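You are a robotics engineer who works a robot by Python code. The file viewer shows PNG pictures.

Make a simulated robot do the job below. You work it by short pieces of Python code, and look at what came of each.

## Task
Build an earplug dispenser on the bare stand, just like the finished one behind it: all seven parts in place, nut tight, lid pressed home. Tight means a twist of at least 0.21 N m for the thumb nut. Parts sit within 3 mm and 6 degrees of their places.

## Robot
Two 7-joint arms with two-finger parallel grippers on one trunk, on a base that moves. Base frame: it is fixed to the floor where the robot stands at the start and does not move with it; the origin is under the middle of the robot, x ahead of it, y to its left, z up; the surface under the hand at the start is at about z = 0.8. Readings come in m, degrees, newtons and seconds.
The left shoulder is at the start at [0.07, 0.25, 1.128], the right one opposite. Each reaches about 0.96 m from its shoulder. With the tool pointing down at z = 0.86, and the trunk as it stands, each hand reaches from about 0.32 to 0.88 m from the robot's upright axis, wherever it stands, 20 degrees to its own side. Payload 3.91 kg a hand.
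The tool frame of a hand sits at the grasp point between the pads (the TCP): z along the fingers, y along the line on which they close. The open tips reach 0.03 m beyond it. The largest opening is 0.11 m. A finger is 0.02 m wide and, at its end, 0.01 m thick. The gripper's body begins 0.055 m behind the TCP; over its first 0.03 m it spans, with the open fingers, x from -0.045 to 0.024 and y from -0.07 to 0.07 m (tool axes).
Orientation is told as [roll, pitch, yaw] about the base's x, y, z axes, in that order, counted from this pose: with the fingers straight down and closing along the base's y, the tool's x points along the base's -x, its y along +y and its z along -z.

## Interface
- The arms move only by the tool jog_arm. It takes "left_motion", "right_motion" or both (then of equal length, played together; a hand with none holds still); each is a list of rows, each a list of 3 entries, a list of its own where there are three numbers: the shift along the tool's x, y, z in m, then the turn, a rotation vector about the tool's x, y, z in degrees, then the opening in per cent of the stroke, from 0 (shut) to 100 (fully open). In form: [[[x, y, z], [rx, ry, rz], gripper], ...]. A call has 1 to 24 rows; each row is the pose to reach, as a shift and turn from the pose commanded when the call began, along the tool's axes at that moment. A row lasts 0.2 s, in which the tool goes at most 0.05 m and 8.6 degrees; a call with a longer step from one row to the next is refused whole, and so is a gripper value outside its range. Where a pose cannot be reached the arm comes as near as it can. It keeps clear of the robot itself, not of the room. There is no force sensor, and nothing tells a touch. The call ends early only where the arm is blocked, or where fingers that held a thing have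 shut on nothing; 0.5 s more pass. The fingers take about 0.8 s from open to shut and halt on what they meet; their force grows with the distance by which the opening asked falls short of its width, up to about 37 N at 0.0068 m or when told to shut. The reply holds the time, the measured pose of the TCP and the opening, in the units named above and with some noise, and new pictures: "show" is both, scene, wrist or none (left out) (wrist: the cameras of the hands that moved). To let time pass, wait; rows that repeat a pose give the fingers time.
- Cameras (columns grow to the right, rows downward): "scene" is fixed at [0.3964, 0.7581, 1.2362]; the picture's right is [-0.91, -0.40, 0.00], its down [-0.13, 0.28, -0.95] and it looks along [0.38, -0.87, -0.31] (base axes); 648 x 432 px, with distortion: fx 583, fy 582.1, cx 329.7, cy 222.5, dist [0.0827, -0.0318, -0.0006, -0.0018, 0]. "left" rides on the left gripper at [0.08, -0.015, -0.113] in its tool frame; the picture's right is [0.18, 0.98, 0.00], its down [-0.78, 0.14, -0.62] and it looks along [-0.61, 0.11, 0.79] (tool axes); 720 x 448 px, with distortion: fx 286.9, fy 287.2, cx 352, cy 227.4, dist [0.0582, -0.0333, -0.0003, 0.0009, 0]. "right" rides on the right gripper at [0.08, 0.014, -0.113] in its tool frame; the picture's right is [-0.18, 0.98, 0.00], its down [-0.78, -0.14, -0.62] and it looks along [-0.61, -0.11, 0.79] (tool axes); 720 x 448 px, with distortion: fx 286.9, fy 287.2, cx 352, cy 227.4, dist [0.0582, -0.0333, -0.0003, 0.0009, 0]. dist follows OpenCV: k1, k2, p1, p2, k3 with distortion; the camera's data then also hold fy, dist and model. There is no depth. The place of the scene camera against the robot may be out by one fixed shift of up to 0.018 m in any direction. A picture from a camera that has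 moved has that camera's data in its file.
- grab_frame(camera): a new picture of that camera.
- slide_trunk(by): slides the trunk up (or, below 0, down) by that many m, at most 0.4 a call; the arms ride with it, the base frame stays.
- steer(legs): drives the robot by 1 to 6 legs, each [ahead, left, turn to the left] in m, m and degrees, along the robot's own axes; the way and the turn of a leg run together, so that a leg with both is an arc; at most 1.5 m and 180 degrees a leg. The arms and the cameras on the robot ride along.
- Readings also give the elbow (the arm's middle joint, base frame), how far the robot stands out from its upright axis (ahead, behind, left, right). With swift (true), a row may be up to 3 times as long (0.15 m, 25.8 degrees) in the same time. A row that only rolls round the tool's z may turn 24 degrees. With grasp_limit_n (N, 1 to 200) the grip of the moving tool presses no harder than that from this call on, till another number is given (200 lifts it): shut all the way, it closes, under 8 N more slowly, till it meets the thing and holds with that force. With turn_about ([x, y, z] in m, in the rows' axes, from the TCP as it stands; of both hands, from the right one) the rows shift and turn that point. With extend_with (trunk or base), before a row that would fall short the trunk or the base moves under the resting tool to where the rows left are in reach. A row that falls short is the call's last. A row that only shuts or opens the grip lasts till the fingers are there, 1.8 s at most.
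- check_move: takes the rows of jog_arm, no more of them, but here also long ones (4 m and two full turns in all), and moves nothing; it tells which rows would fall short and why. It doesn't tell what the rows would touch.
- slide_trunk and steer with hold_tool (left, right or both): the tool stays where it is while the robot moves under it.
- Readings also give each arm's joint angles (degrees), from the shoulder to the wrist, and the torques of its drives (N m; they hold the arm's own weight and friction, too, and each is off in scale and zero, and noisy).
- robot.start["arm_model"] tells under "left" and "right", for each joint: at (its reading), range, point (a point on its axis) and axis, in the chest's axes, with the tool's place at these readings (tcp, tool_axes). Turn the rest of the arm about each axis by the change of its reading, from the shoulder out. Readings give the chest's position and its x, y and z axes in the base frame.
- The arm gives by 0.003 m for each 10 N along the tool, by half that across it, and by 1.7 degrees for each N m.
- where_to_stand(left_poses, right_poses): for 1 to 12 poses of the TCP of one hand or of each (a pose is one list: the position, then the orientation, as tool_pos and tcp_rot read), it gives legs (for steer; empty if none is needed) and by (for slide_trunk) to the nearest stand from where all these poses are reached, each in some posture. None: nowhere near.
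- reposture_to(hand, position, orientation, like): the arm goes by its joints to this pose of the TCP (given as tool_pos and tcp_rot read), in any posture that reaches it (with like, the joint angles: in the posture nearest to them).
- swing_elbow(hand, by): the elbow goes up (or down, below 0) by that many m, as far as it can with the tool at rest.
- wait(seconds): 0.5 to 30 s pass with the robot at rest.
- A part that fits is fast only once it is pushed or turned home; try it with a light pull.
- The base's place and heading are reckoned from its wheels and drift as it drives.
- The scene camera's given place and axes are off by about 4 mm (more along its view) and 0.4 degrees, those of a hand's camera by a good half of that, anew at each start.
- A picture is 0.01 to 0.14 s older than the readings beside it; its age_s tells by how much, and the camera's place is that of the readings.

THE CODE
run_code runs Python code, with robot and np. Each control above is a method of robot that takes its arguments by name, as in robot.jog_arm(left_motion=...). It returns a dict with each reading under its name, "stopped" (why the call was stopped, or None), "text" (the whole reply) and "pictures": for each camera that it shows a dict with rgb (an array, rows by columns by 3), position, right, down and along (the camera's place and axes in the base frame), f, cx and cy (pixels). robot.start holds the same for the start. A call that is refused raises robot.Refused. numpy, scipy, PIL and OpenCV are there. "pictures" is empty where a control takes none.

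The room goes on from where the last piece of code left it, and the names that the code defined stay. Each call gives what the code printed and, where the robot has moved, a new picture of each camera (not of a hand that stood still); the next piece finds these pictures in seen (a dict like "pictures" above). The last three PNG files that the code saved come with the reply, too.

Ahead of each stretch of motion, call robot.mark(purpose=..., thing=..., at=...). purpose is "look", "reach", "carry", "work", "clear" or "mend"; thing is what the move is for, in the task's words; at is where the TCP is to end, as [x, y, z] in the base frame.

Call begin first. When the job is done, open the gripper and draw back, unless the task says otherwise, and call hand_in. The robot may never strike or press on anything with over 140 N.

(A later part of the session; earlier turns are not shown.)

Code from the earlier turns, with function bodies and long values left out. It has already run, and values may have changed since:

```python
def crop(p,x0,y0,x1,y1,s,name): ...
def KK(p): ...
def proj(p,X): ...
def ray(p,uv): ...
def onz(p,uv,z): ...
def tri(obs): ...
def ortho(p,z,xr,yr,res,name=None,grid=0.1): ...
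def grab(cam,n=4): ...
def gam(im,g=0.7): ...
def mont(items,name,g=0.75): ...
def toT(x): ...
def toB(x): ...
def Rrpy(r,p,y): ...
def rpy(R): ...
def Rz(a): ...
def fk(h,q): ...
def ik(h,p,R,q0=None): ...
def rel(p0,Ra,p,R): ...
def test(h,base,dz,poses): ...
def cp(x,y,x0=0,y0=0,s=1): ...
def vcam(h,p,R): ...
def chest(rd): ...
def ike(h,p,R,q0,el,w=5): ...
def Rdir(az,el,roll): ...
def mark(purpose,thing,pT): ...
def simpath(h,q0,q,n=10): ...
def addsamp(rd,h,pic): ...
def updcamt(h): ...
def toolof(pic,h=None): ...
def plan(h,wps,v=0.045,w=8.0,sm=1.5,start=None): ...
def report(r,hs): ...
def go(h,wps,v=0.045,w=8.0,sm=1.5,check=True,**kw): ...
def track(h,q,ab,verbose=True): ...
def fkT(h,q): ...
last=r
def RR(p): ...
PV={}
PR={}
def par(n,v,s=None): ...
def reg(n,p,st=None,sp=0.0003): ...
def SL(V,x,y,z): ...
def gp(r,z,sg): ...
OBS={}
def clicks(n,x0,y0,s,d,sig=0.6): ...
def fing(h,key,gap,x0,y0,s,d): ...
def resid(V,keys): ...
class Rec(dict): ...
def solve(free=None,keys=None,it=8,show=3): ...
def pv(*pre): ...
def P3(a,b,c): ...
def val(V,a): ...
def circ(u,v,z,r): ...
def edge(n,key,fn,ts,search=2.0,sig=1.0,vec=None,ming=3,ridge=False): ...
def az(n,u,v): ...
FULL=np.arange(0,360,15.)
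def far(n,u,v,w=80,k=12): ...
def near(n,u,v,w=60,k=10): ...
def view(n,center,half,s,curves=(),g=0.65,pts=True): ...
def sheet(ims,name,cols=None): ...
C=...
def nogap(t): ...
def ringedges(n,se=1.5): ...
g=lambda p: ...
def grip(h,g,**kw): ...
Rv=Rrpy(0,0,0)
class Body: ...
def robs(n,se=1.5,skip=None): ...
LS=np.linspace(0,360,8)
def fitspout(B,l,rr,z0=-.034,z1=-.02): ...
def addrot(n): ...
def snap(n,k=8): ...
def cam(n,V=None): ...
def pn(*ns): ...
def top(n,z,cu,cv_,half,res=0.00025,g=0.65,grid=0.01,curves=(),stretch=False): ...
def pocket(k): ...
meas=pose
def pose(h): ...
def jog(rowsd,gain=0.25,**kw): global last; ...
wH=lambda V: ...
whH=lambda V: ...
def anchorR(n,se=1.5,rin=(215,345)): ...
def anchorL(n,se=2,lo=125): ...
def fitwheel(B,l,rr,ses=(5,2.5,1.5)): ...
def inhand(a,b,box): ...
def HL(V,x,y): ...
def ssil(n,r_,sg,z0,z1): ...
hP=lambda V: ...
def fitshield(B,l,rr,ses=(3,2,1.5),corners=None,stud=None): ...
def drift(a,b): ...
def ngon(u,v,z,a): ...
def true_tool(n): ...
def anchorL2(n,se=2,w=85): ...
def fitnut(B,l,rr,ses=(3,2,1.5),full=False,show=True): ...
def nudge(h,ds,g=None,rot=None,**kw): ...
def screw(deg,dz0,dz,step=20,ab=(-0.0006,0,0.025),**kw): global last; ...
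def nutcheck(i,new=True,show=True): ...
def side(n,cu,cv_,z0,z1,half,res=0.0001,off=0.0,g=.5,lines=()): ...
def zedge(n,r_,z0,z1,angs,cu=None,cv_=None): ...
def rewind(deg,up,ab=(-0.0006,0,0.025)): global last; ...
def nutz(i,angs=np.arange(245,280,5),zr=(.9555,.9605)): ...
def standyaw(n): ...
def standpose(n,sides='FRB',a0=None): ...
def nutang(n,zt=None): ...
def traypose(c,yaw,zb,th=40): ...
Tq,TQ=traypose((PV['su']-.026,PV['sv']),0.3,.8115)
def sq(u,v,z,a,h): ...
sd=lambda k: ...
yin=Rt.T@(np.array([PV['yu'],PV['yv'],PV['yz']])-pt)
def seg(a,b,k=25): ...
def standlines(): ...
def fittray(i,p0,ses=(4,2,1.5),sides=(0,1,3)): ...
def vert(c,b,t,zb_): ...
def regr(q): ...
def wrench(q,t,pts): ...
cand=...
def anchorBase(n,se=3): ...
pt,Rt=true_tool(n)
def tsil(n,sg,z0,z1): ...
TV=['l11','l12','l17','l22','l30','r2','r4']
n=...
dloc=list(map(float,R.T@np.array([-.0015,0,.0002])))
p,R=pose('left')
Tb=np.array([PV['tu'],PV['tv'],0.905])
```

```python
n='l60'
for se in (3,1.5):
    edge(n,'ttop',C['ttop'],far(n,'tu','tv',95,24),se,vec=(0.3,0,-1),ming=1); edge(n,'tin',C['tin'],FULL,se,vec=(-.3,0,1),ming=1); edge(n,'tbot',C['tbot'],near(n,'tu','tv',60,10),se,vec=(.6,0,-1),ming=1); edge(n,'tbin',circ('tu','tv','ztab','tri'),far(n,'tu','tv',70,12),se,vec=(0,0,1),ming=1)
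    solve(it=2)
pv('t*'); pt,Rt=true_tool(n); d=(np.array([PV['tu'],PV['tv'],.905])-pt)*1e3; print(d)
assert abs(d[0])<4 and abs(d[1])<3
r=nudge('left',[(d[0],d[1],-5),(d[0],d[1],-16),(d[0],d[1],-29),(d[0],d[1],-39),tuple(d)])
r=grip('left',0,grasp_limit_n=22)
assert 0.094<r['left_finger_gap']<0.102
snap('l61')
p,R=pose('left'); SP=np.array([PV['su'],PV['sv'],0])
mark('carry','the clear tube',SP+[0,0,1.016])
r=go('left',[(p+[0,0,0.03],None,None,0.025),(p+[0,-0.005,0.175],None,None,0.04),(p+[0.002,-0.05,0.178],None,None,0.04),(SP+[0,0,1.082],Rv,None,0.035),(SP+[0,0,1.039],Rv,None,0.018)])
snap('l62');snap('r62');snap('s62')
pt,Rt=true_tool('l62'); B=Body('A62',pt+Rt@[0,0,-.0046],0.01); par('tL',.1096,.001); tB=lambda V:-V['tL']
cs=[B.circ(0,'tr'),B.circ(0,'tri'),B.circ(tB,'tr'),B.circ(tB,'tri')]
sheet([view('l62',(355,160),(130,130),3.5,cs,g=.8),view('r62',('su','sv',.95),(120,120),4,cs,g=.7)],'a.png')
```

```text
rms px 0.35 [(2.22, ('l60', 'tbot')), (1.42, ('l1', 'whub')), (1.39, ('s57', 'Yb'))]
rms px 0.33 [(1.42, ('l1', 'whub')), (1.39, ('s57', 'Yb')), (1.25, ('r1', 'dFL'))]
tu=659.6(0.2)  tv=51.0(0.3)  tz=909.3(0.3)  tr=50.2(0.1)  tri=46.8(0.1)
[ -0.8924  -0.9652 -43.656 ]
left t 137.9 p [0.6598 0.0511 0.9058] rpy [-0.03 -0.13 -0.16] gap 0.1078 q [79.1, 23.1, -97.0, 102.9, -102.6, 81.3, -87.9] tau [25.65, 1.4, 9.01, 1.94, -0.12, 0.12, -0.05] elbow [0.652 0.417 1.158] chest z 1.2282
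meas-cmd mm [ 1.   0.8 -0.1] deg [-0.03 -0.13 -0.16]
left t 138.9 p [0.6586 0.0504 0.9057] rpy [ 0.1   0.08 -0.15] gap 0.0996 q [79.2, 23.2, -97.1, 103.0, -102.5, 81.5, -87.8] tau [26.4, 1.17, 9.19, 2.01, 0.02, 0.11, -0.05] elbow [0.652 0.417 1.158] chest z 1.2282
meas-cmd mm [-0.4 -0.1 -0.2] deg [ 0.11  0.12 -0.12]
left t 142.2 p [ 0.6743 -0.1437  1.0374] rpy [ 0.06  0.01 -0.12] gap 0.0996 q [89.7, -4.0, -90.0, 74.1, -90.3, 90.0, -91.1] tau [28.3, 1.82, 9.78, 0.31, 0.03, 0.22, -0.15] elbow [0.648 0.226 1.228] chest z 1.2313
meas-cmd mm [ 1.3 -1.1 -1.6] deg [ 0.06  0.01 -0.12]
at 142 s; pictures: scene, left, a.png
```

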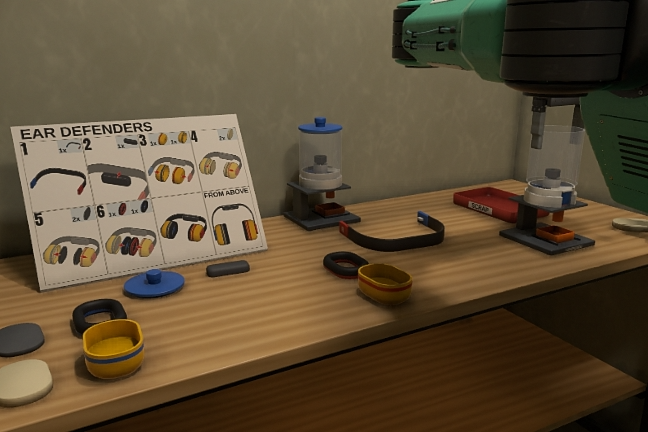

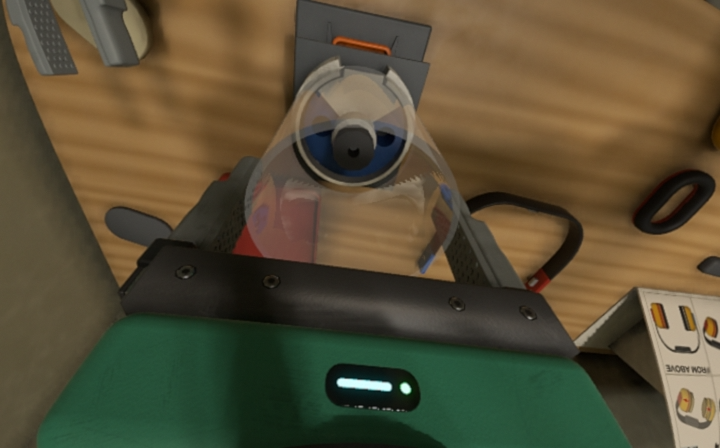

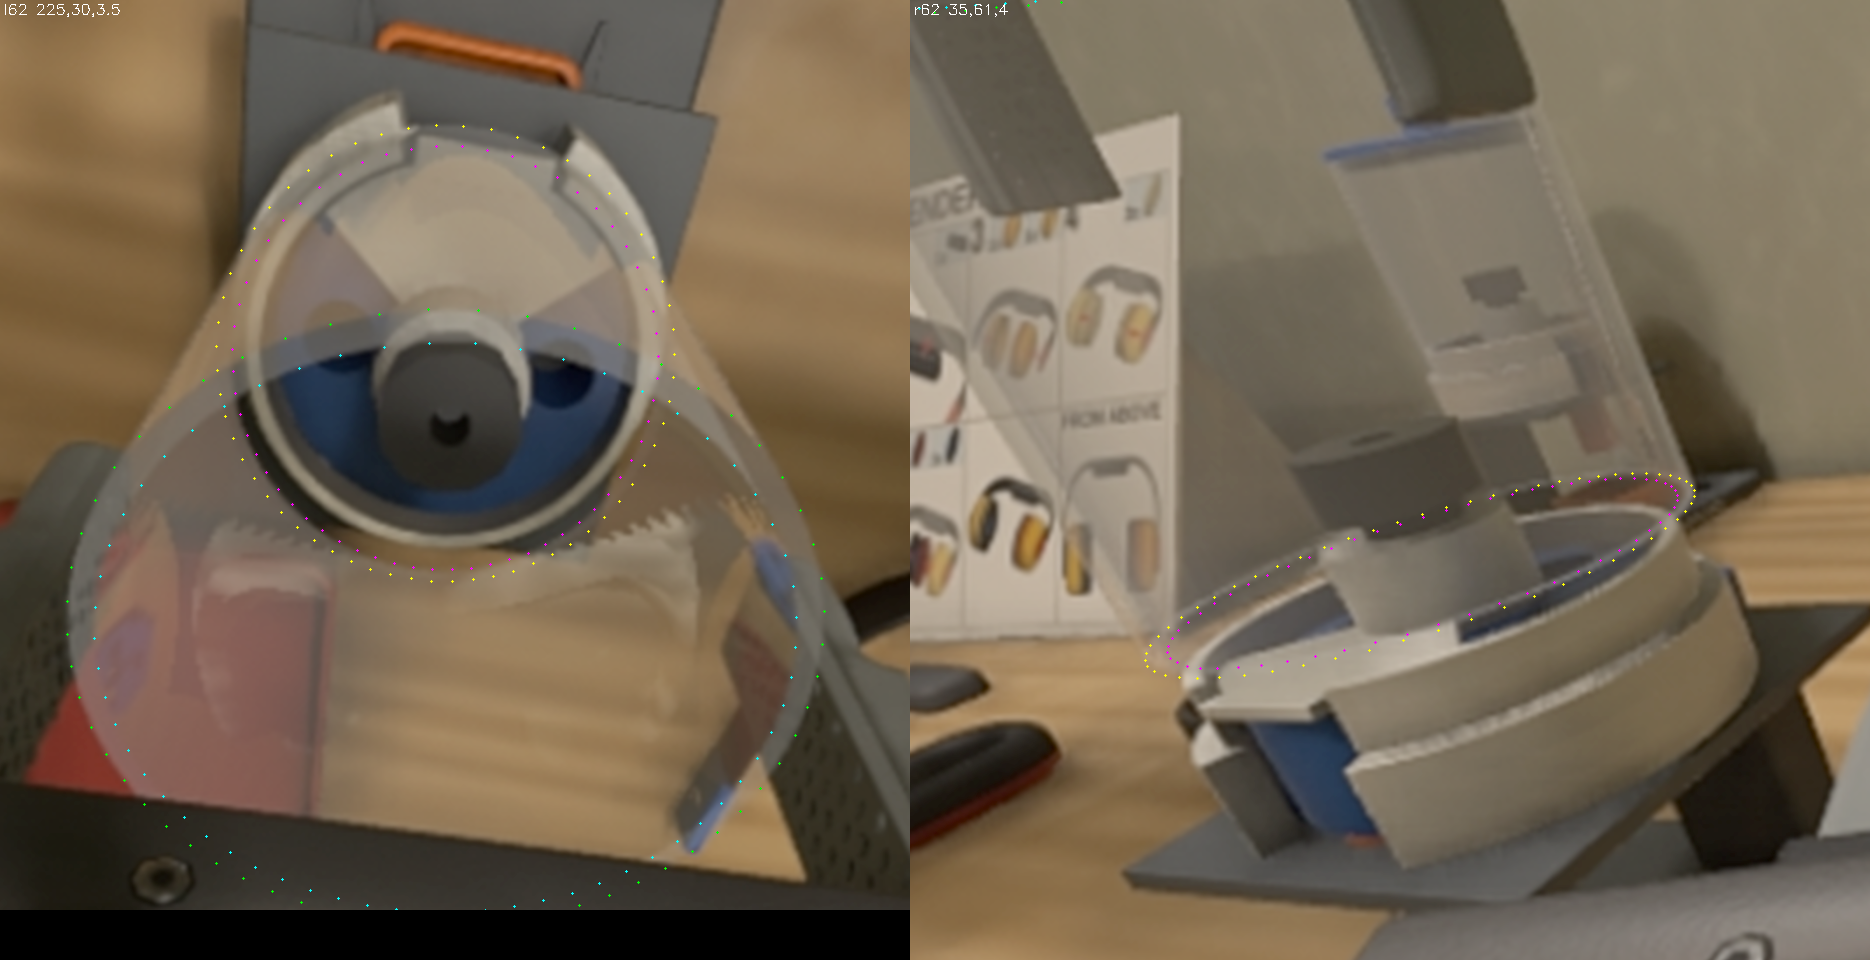

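```python
def fittube(B,l,rr,ses=(3,2,1.5),far_=True):
    for se in ses:
        n=l
        if far_: edge(n,'rin',C['rin'],far(n,'su','sv',80,20),se,vec=(1,1,1)); edge(n,'rout',C['rout'],far(n,'su','sv',60,16),se,vec=(0,0,-1))
        edge(n,'rbout',C['rbout'],np.r_[135:156:4,206:226:4],se,vec=(-1,-1,0))
        edge(n,'nut',circ('su','sv',.9573,'nr'),far(n,'su','sv',70,10),se)
        edge(n,'Ain',B.circ(0,'tri'),np.r_[120:241:8],se+1,ming=2); edge(n,'Aout',B.circ(0,'tr'),np.r_[50:100:8,260:310:8],se+1,ming=1.5)
        edge(n,'Abin',B.circ(tB,'tri'),np.r_[-85:86:8],se,ming=1,vec=(0,0,1))
        for sg in (1,-1): edge(n,f'As{sg}',B.sil(n,'tr',sg,-.095,-.045),LS,se,ming=1.5)
        n=rr; anchorR(n,min(se,2),rin=None)
        for sg in (1,-1): edge(n,f'As{sg}',B.sil(n,'tr',sg,-.106,-.045),np.linspace(0,360,16),se,ming=1.2)
        solve(it=3,free=B.names()+pn(l,rr))
    pv(B.pre+'*',l+'_0',l+'_1',l+'_2'); off=(B.pt(PV,0,0,tB(PV))-[PV['su'],PV['sv'],PV['zr']])*1e3; print('bottom - ring top',off)
    cs=[B.circ(0,'tr'),B.circ(0,'tri'),B.circ(tB,'tr'),B.circ(tB,'tri')]
    sheet([view(l,(355,160),(130,130),3.5,cs,g=.8),view(rr,('su','sv',.95),(120,120),4,cs,g=.7)],'a.png')
    sheet([side(rr,PV['su'],PV['sv'],.885,1.0,.065,0.00015,g=.8)],'b.png'); return off
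off=fittube(B,'l62','r62')
```

```text
rms px 0.86 [(1.77, ('r62', 'As-1')), (1.76, ('l62', 'rbout')), (1.28, ('l62', 'Aout'))]
rms px 0.51 [(1.09, ('r62', 'As-1')), (0.94, ('l62', 'Aout')), (0.88, ('l62', 'As-1'))]
rms px 0.35 [(0.61, ('l62', 'As-1')), (0.56, ('l62', 'rbout')), (0.46, ('l62', 'Aout'))]
l62_0=-0.1(0.3)  l62_1=0.5(0.3)  l62_2=0.5(0.4)  A62u=674.4(0.2)  A62v=-143.2(0.2)  A62z=1042.1(0.5)  A62a=-4.8(2.1)  A62b=0.2(2.3)
bottom - ring top [ 1.9681 -0.6154  6.2403]
at 142 s; pictures: a.png, b.png
```

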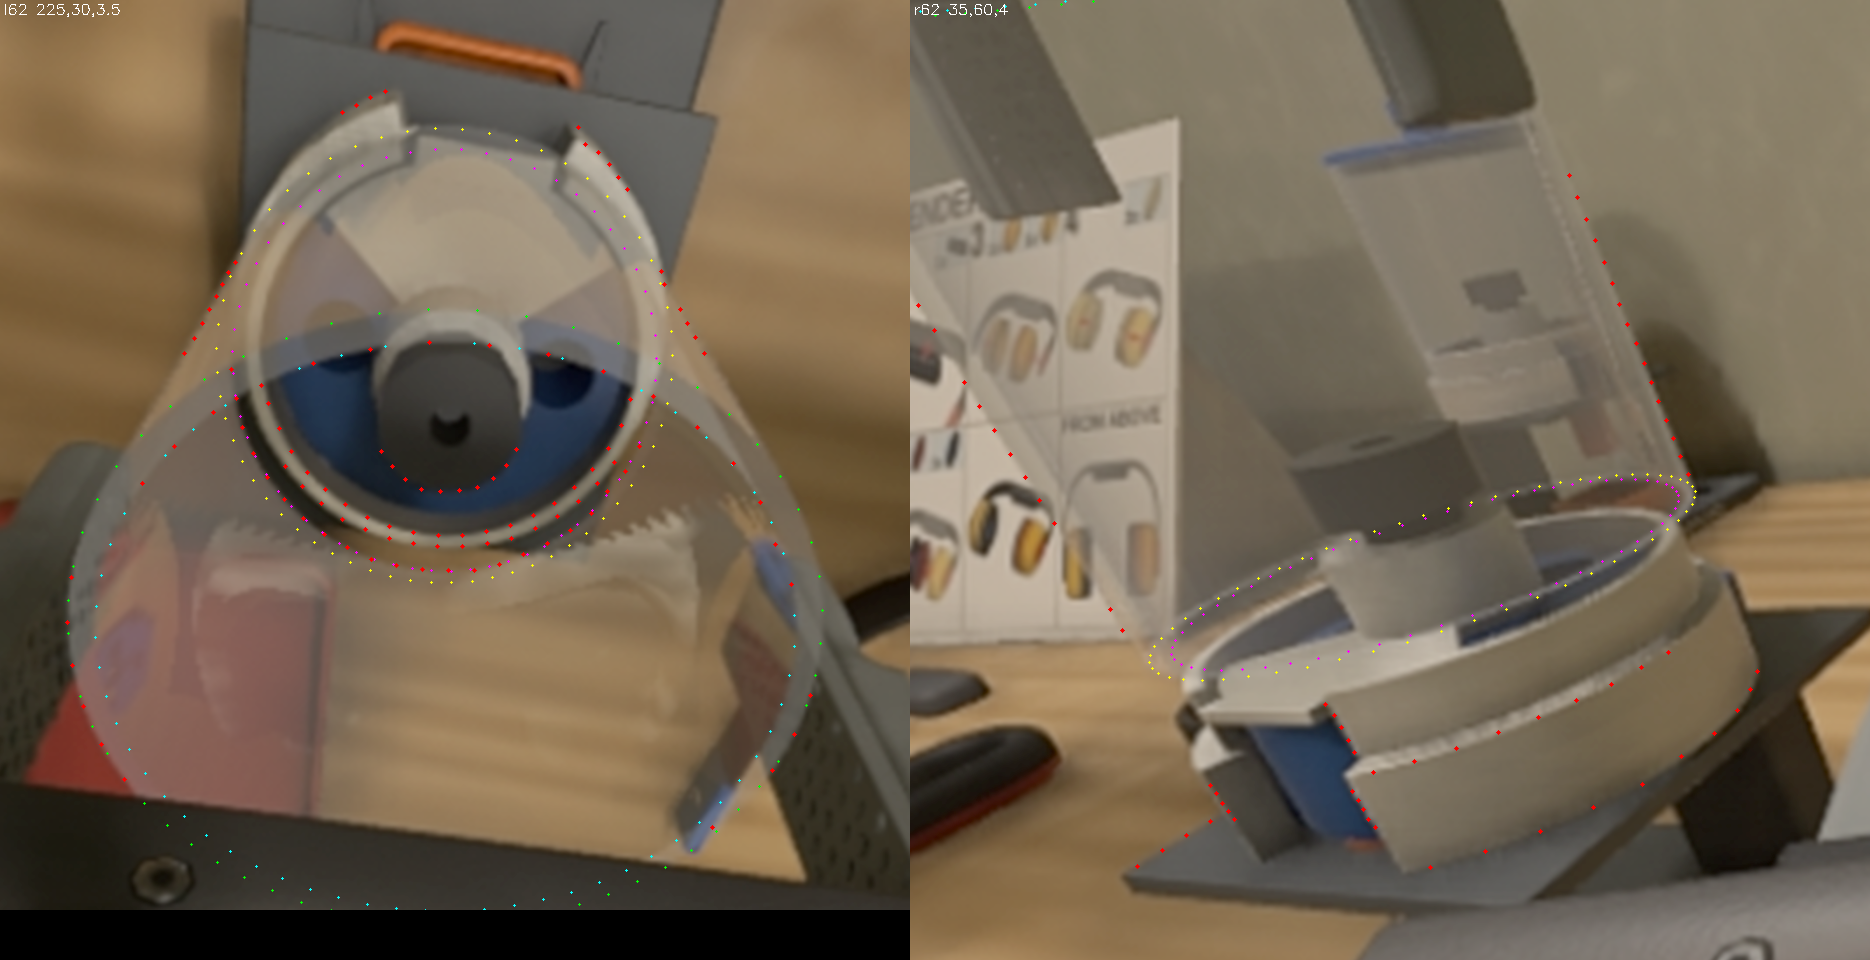

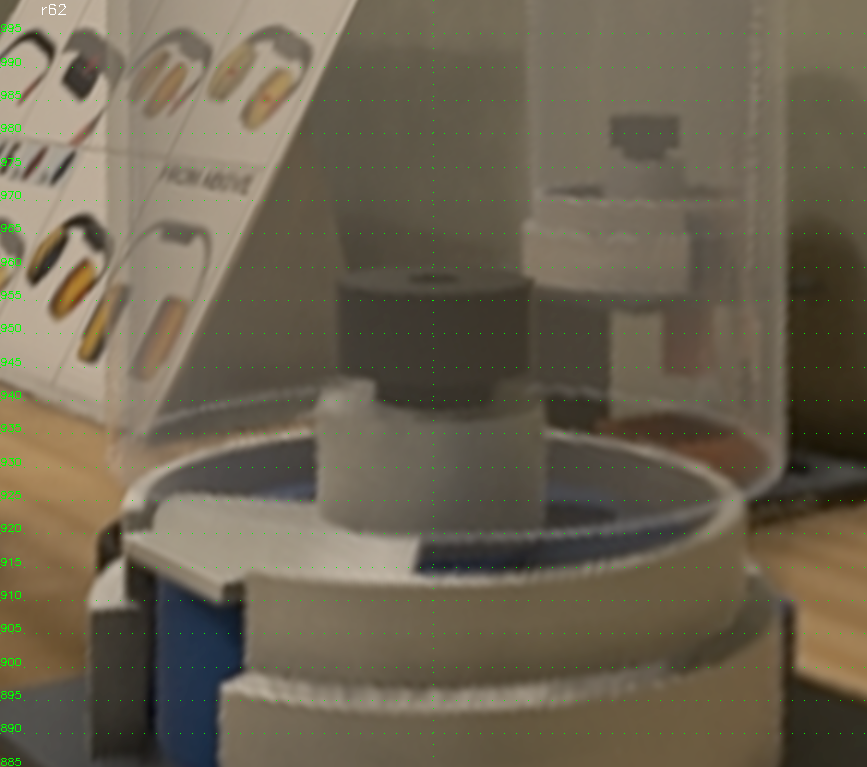

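```python
r=nudge('left',[(-1.5,.5,-1.5),(-2.0,.6,-4)])
snap('l63');snap('r63')
B=Body('A63',np.array([PV['A62'+k] for k in 'uvz'])+[-.002,.0006,-.004],0.01); off=fittube(B,'l63','r63')
if np.hypot(*off[:2])<1.0:
    a,b=-off[0],-off[1]
    r=nudge('left',[(a,b,-2),(a,b,-4.5),(a,b,-7)],gain=0.1)
    wrench(last['left_joint angles'],last['left_joint torques'],{'mid':(0,0,.105)})
    snap('l64');snap('r64')
    B=Body('A64',np.array([PV['A63'+k] for k in 'uvz'])+[a/1e3,b/1e3,-.007],0.01); off=fittube(B,'l64','r64')
```

```text
left t 142.8 p [ 0.6713 -0.1424  1.0358] rpy [ 0.17 -0.01 -0.15] gap 0.0996 q [89.5, -3.8, -90.2, 74.8, -90.5, 89.8, -90.7] tau [27.9, 1.05, 9.37, -0.45, 0.0, 0.08, -0.06] elbow [0.645 0.23  1.226] chest z 1.2313
meas-cmd mm [ 0.1 -0.2  1.2] deg [ 0.16 -0.02 -0.12]
rms px 0.90 [(2.58, ('l63', 'Aout')), (1.17, ('l63', 'Ain')), (1.09, ('l63', 'rbout'))]
rms px 0.63 [(1.35, ('l63', 'Ain')), (1.06, ('r63', 'As-1')), (0.99, ('l63', 'Aout'))]
rms px 0.54 [(1.36, ('l63', 'Ain')), (0.71, ('l63', 'rbout')), (0.59, ('l63', 'Aout'))]
l63_0=-0.2(0.3)  l63_1=-0.1(0.3)  l63_2=0.0(0.4)  A63u=671.4(0.2)  A63v=-142.6(0.2)  A63z=1039.7(0.4)  A63a=-5.1(2.1)  A63b=-0.3(2.4)
bottom - ring top [-0.9894  0.0377  3.9096]
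left t 143.7 p [ 0.6729 -0.1437  1.0276] rpy [ 0.15  0.06 -0.09] gap 0.0996 q [88.9, -4.0, -90.6, 74.4, -90.9, 89.3, -90.9] tau [27.76, 0.55, 9.75, -0.81, -0.15, -0.02, -0.04] elbow [0.645 0.228 1.219] chest z 1.2313
meas-cmd mm [ 0.7 -1.3 -0.3] deg [ 0.1   0.06 -0.03]
ext tau [-0.65  0.65 -0.73  0.45  0.12  0.19 -0.06]
   mid [-0.3  0.8 -1.2] chi2 3.7
rms px 1.03 [(2.18, ('l64', 'rbout')), (1.98, ('l64', 'Abin')), (1.5, ('l64', 'As-1'))]
rms px 0.82 [(2.15, ('l64', 'Abin')), (1.15, ('l64', 'As-1')), (1.13, ('l64', 'Ain'))]
rms px 0.75 [(2.28, ('l64', 'Abin')), (1.1, ('l64', 'As-1')), (1.03, ('l64', 'Aout'))]
l64_0=0.1(0.3)  l64_1=1.1(0.3)  l64_2=0.3(0.4)  A64u=673.3(0.2)  A64v=-142.5(0.2)  A64z=1031.8(0.4)  A64a=1.2(2.7)  A64b=-5.5(3.1)
bottom - ring top [ 0.2707  0.6786 -4.0624]
at 144 s; pictures: scene, left, a.png, b.png
```

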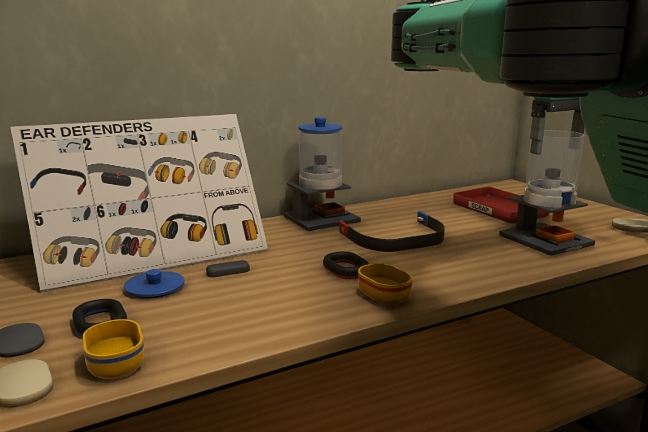

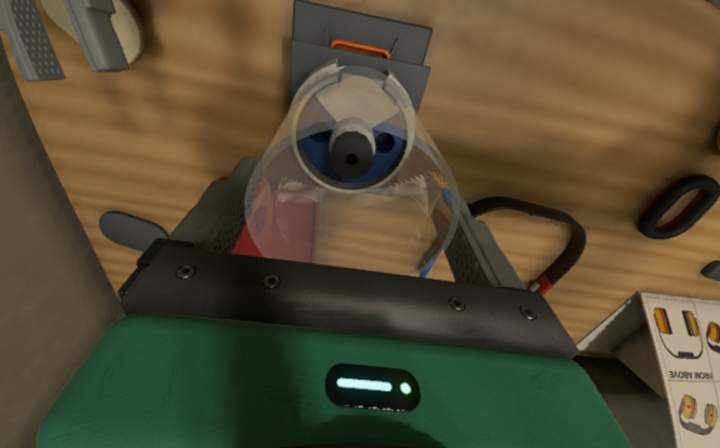

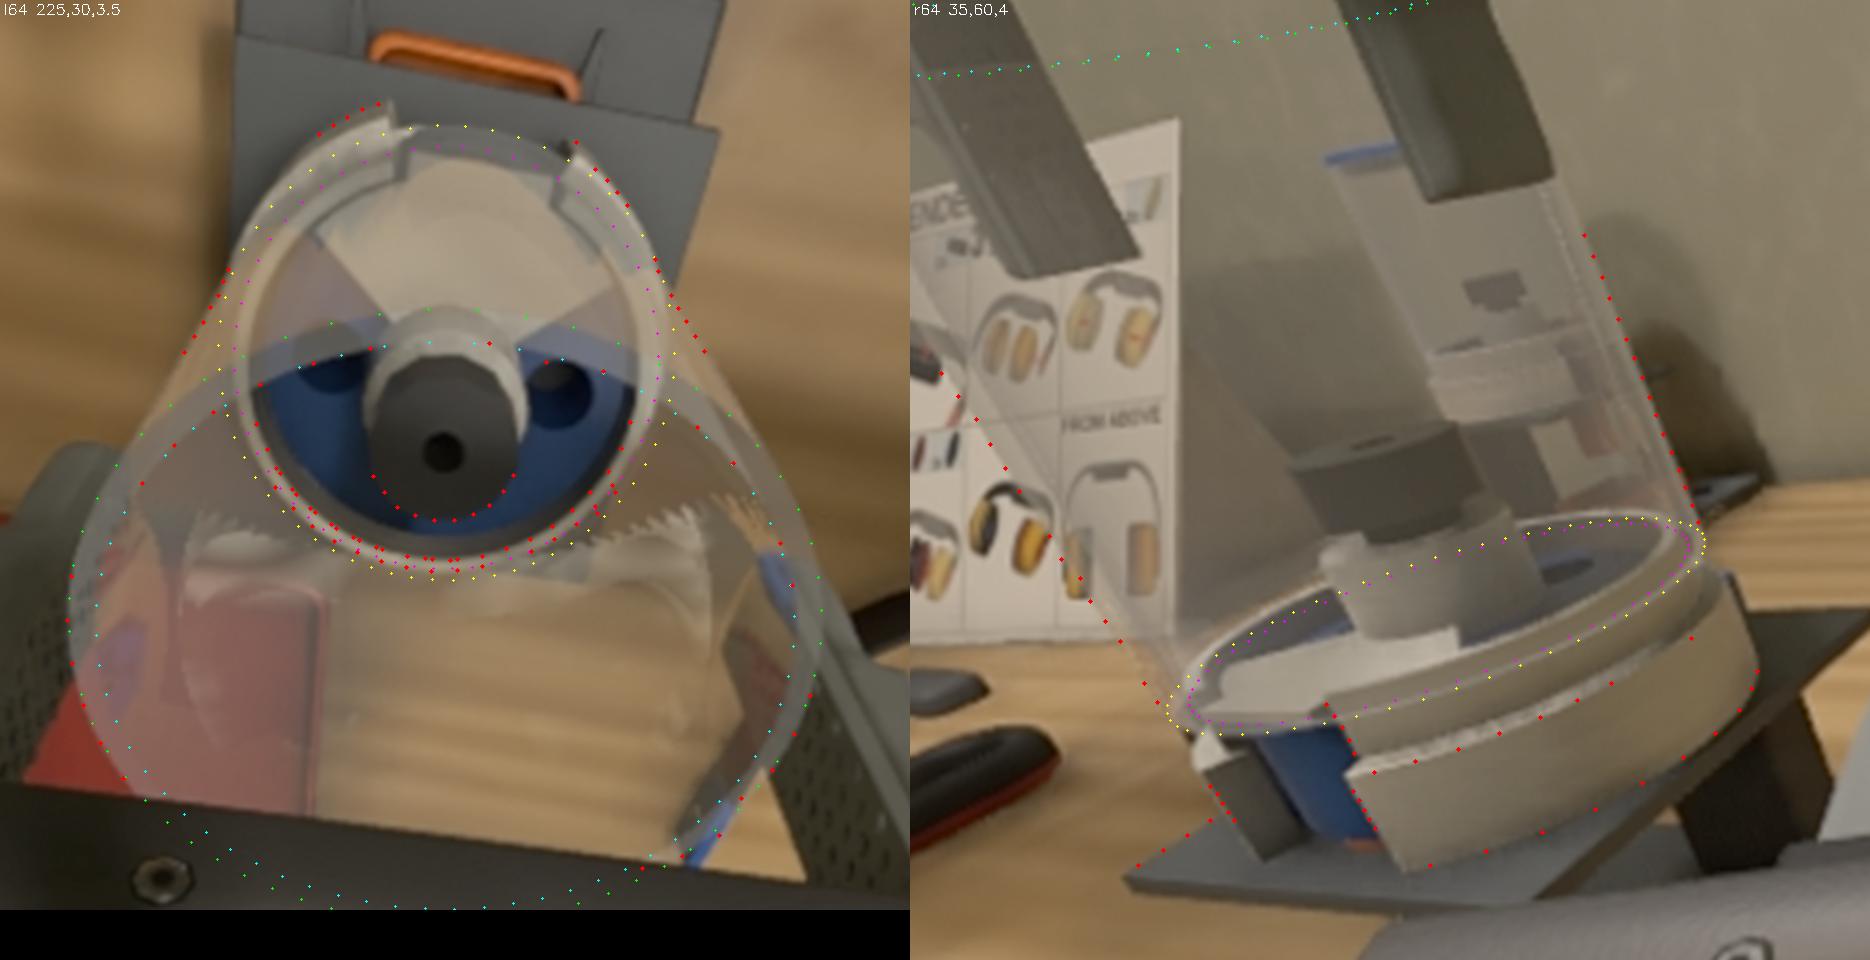

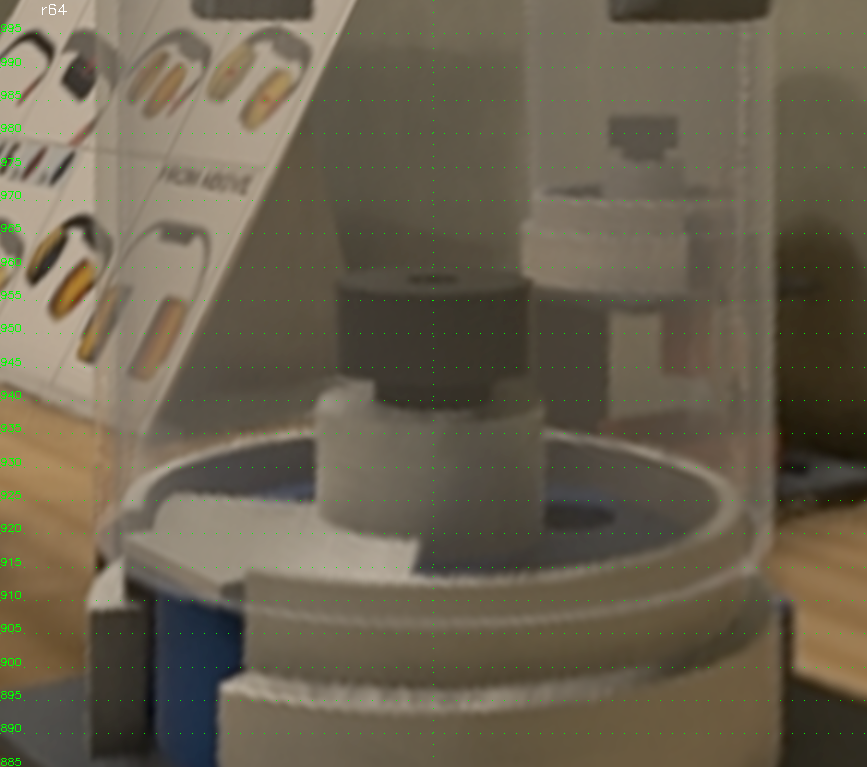

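```python
for k in [k for k in OBS if k[0] in ('l63','l64','r63','r64','s57')]: del OBS[k]
r=nudge('left',[(-.2,0,-3),(-.2,0,-7),(-.2,0,-9.5),(-.2,0,-11)],gain=0)
wrench(last['left_joint angles'],last['left_joint torques'],{'mid':(0,0,.105)})
if meas('left')[0][2]<1.0205:
    mark('clear','the clear tube',SP+[0,0,1.08])
    r=grip('left',100)
snap('l65');snap('r65')
for se in (3,1.5): anchorR('r65',se,rin=None); solve(it=3,free=pn('r65'),show=0)
sheet([side('r65',PV['su'],PV['sv'],.885,1.04,.065,0.00017,g=.8)],'a.png')
PV.update(lpz=.811,lr=.051,lkr=.0125)
for se in (4,2,1.5):
    for n in ('l7','l3','r3','r4','r5','s3'):
        edge(n,'lid',C['lid'],np.r_[far(n,'lu','lv',90,14)[:5],far(n,'lu','lv',90,14)[-5:]],se,vec=(1,0,-1))
    solve(it=3,free=['lu','lv','lz','lpz','lr'])
pv('lu','lv','lz','lpz','lr')
sheet([view(n,('lu','lv',.815),45,6,[C['lid'],C['knob']]) for n in ('l7','s3','l51')],'b.png')
print('poster',onz(cam('s3'),[(39,292),(268,250)],.8),tri([(cam('s3'),(234,113)),(cam('r6'),(277,135)),(cam('r8'),(104,90))]))
```

```text
left t 144.7 p [ 0.6725 -0.1431  1.0177] rpy [ 0.13 -0.05 -0.15] gap 0.0996 q [88.2, -3.9, -91.2, 74.4, -91.5, 88.5, -90.9] tau [26.21, 1.02, 7.42, -0.74, -0.19, 0.34, -0.15] elbow [0.644 0.23  1.218] chest z 1.2314
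meas-cmd mm [ 0.3 -0.6  0.8] deg [ 0.06 -0.05 -0.08]
ext tau [ 0.93  0.04  1.59  0.45  0.16 -0.17  0.05]
   mid [-0.5 -0.5  3. ] chi2 3.3
left t 145.3 p [ 0.6743 -0.1421  1.0152] rpy [0.12 0.14 0.22] gap 0.1098 q [88.1, -4.0, -91.3, 74.2, -91.6, 88.4, -90.7] tau [27.9, 0.57, 9.06, -0.08, -0.01, 0.19, -0.17] elbow [0.645 0.226 1.214] chest z 1.2312
meas-cmd mm [ 2.1  0.4 -1.6] deg [0.06 0.13 0.28]
rms px 0.80 []
rms px 0.29 []
rms px 0.48 [(1.28, ('l7', 'knob')), (0.89, ('l3', 'lid')), (0.48, ('s3', 'lid'))]
rms px 0.36 [(1.28, ('l7', 'knob')), (0.47, ('s3', 'lid')), (0.36, ('l7', 'lid'))]
rms px 0.36 [(1.28, ('l7', 'knob')), (0.48, ('s3', 'lid')), (0.38, ('l7', 'lid'))]
lu=825.6(0.5)  lv=652.8(0.6)  lz=829.7(2.2)  lpz=811.0(0.8)  lr=50.5(0.5)
poster [[0.9004 0.8267 0.8   ]
 [0.9038 0.4046 0.8   ]] (array([1.0532, 0.411 , 1.0649]), [array([-0.1,  0.1]), array([0.3, 0.5]), array([-0.4, -0.6])])
at 145 s; pictures: scene, left, a.png, b.png
```

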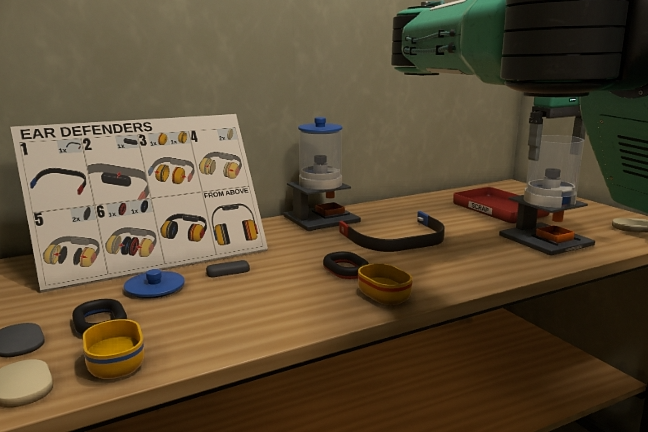

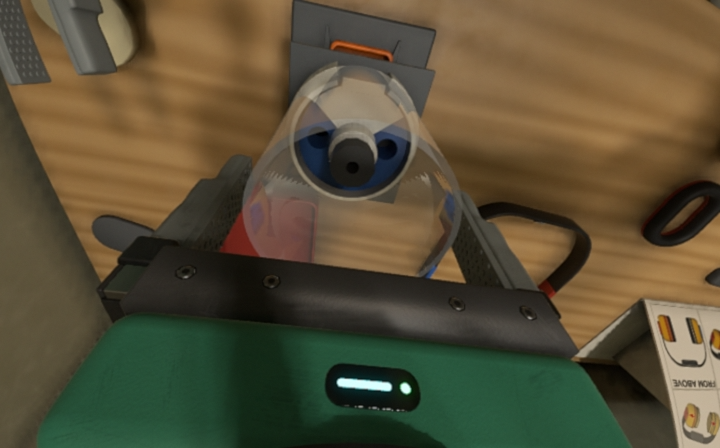

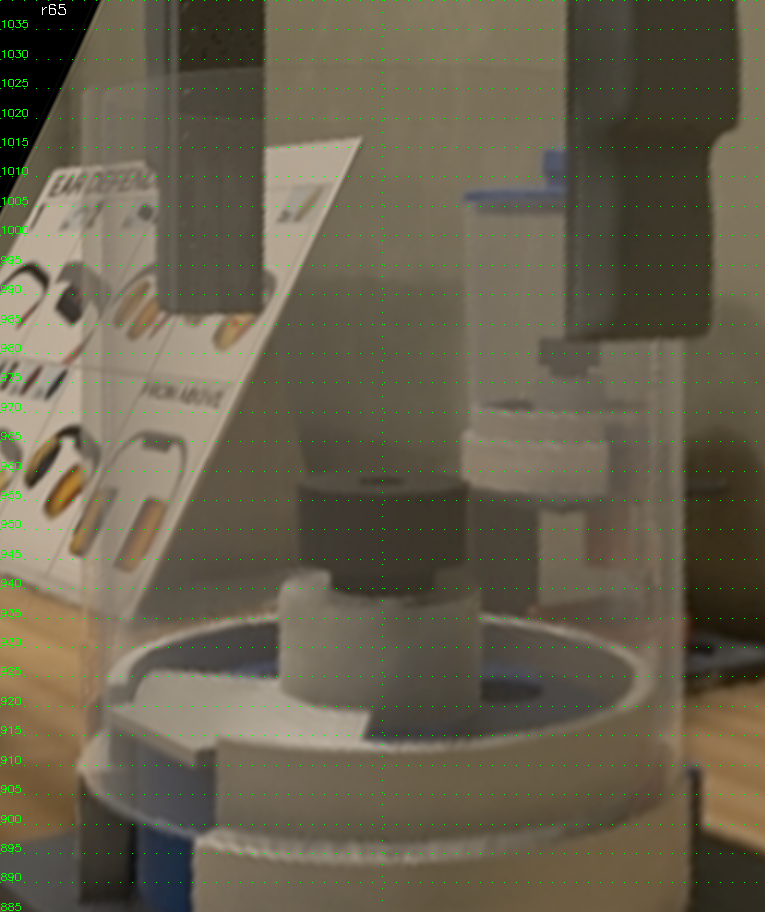

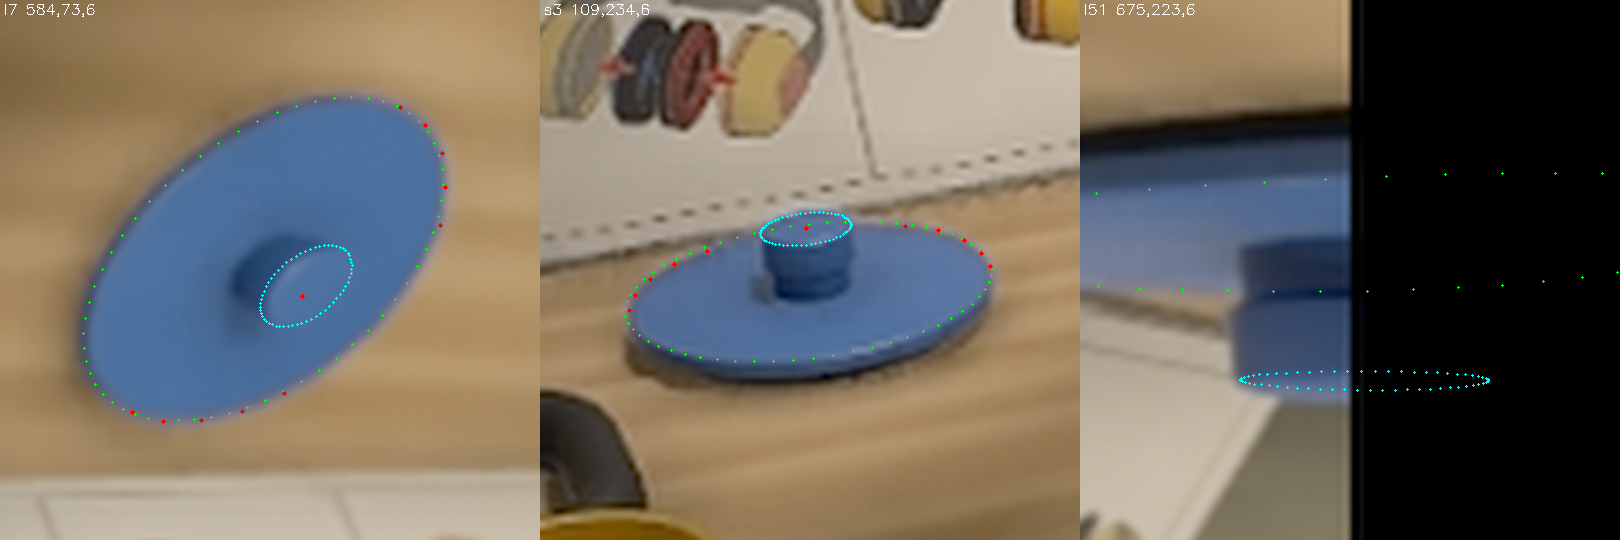

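```python
p,R=pose('left'); Rl=Rrpy(0,0,28); Ld=np.array([PV['lu'],PV['lv'],0.847])
wps=[(p+[0,0,0.05],None,None,0.025),(p+[0,0.02,0.068],None,None),(p+[0.02,0.17,0.06],Rrpy(0,0,8),70),(Ld+[-0.01,-0.02,0.075],Rl,40),(Ld+[0,0,0.035],Rl,40,0.035),(Ld,Rl,40,0.02)]
rows,ab=plan('left',wps,v=0.0495); cpos,cR=chest(last); o=track('left',last['left_joint angles'],ab,False); print(len(rows),o[-1],max(x[1][1] for x in o))
mark('reach','the lid',Ld)
if len(rows)>24: wps=wps[:-1]
r=go('left',wps,v=0.0495)
snap('l66');snap('r66');snap('s66')
PV['lz']=.831
sheet([view('l66',('lu','lv',.815),(105,100),4,[C['lid'],C['knob']]),view('r66',('su','sv',.97),(130,130),3,[circ('su','sv',1.022,'tr')])],'a.png')
```

```text
24 (array([  71.6199,   68.6382,  -94.7939,   65.6389,  -86.9232,   67.3019, -144.4835]), array([0.4841, 0.6778, 1.1787]), array([0.8256, 0.6528, 1.037 ])) 0.6948996678037145
left t 151.2 p [0.8245 0.6527 0.8479] rpy [ 0.04  0.16 27.97] gap 0.0439 q [71.3, 69.5, -93.6, 67.2, -87.9, 68.0, -143.7] tau [19.1, 9.31, 7.83, -0.94, -0.15, 0.19, -0.06] elbow [0.481 0.682 1.175] chest z 1.2291
meas-cmd mm [-1.1 -0.1  0.9] deg [-0.04  0.16 -0.03]
at 151 s; pictures: scene, left, a.png
```

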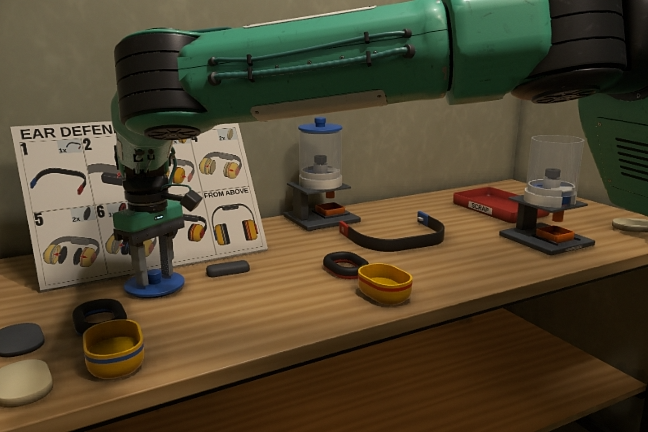

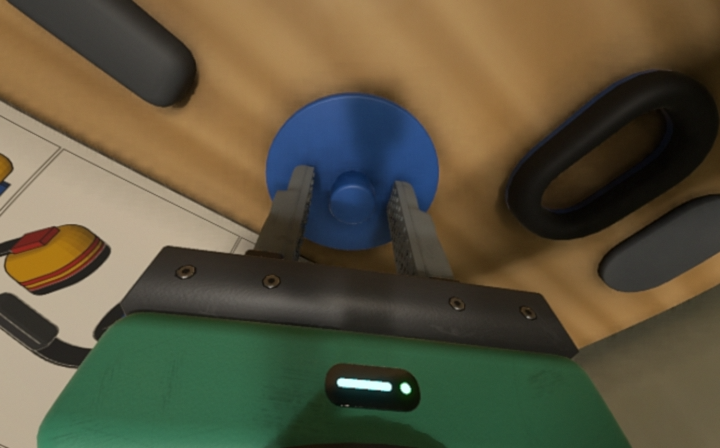

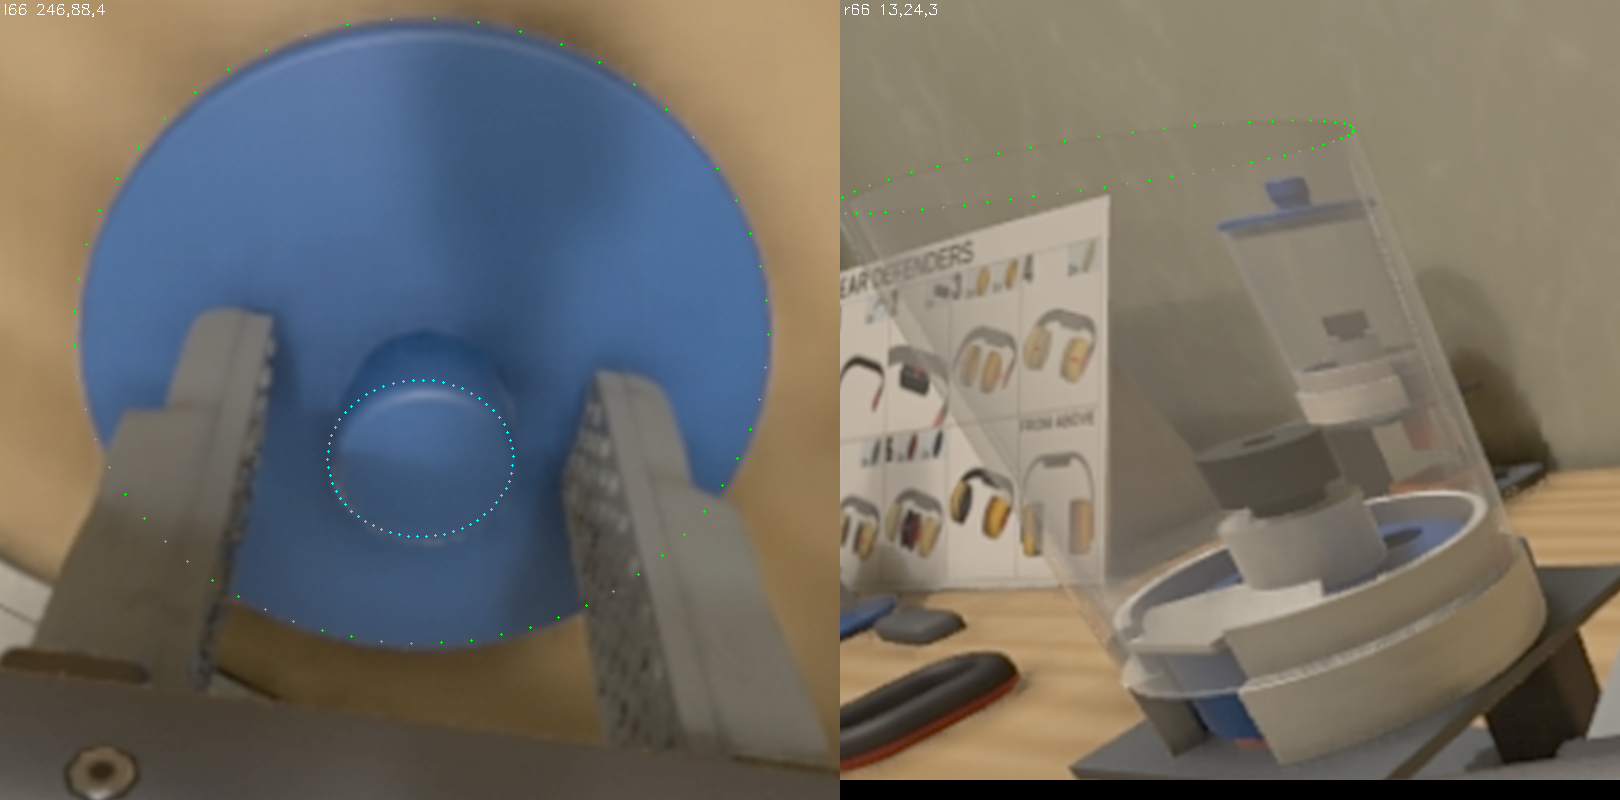

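```python
n='l66'; lb=circ('lu','lv',lambda V:V['lpz']-.0035,'lr'); lt=circ('lu','lv',lambda V:V['lpz']-.0005,'lr')
for se in (3,1.5):
    a0=az(n,'lu','lv'); edge(n,'lidn',lb,a0+np.linspace(-50,50,12),se,vec=(1,0,-1)); edge(n,'lidf',lt,a0+np.r_[65:100:8,155:205:8,262:297:8],se,vec=(1,0,-1)); solve(it=3,free=['lu','lv','lpz','lr']+pn(n))
pv('lu','lv','lpz','lr'); pt,Rt=true_tool(n); d=(np.array([PV['lu'],PV['lv'],PV['lpz']+.0315])-pt)*1e3; print(d)
assert np.abs(d[:2]).max()<4 and -8<d[2]<0
r=nudge('left',[d*.6,d])
r=grip('left',0,grasp_limit_n=200)
assert 0.019<r['left_finger_gap']<0.027
snap('l67')
p,R=pose('left')
mark('carry','the lid',SP+[0,0,1.057])
wps=[(p+[0,0,0.04],None,None,0.035),(p+[-0.04,-0.1,0.13],None,None),(SP+[0.02,0.16,1.088],Rrpy(0,0,4),None),(SP+[0,0,1.088],Rv,None),(SP+[0,0,1.071],Rv,None,0.015)]
r=go('left',wps,v=0.0495)
snap('l68');snap('r68');snap('s68')
pt,Rt=true_tool('l68'); B=Body('A68',pt+Rt@[0,0,.0315],0.01); par('plr',.046,.001); par('plz',-.011,.002); par('lth',-.004,.001)
TB=Body('TB',[PV['su'],PV['sv'],1.022],0.003); PR['TBu']=(PV['su'],.001); PR['TBv']=(PV['sv'],.001); PR['TBz']=(1.022,.001)
cs=[B.circ(0,'lr'),B.circ('lth','lr'),B.circ('plz','plr'),TB.circ(0,'tr')]
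sheet([view('l68',(355,160),(115,115),3.5,cs,g=.8),view('r68',(115,85),(115,85),5,cs,g=.7)],'a.png')
```

```text
rms px 0.34 [(1.3, ('l7', 'knob')), (0.62, ('s3', 'lid')), (0.52, ('s3', 'knob'))]
rms px 0.34 [(1.31, ('l7', 'knob')), (0.62, ('s3', 'lid')), (0.52, ('s3', 'knob'))]
lu=825.8(0.4)  lv=653.3(0.5)  lpz=811.0(0.8)  lr=50.6(0.3)
[ 1.4442  1.1506 -4.9575]
left t 152.0 p [0.8251 0.6546 0.8439] rpy [ 0.08  0.28 27.87] gap 0.0439 q [70.8, 69.0, -93.6, 66.3, -87.7, 67.6, -144.2] tau [18.47, 10.26, 7.64, -0.97, -0.02, 0.05, -0.12] elbow [0.481 0.681 1.172] chest z 1.2291
meas-cmd mm [-1.7  0.7  1.7] deg [-0.05  0.24 -0.12]
left t 152.6 p [0.8262 0.6541 0.8425] rpy [-0.23  0.05 27.98] gap 0.0242 q [70.7, 69.1, -93.5, 66.3, -87.4, 67.3, -144.4] tau [18.9, 9.75, 7.92, -0.46, 0.03, 0.06, -0.14] elbow [0.481 0.68  1.173] chest z 1.2291
meas-cmd mm [-0.2 -0.  -0.2] deg [-0.2  -0.17  0.02]
left t 157.9 p [ 0.673  -0.1433  1.0711] rpy [ 0.15 -0.16  0.  ] gap 0.0242 q [92.1, -4.0, -87.9, 74.1, -88.7, 92.5, -90.8] tau [26.99, 0.85, 9.49, -0.89, 0.04, 0.31, -0.25] elbow [0.646 0.229 1.246] chest z 1.2281
meas-cmd mm [ 0.1 -0.7  0.1] deg [ 0.15 -0.16  0.  ]
at 158 s; pictures: scene, left, a.png
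```

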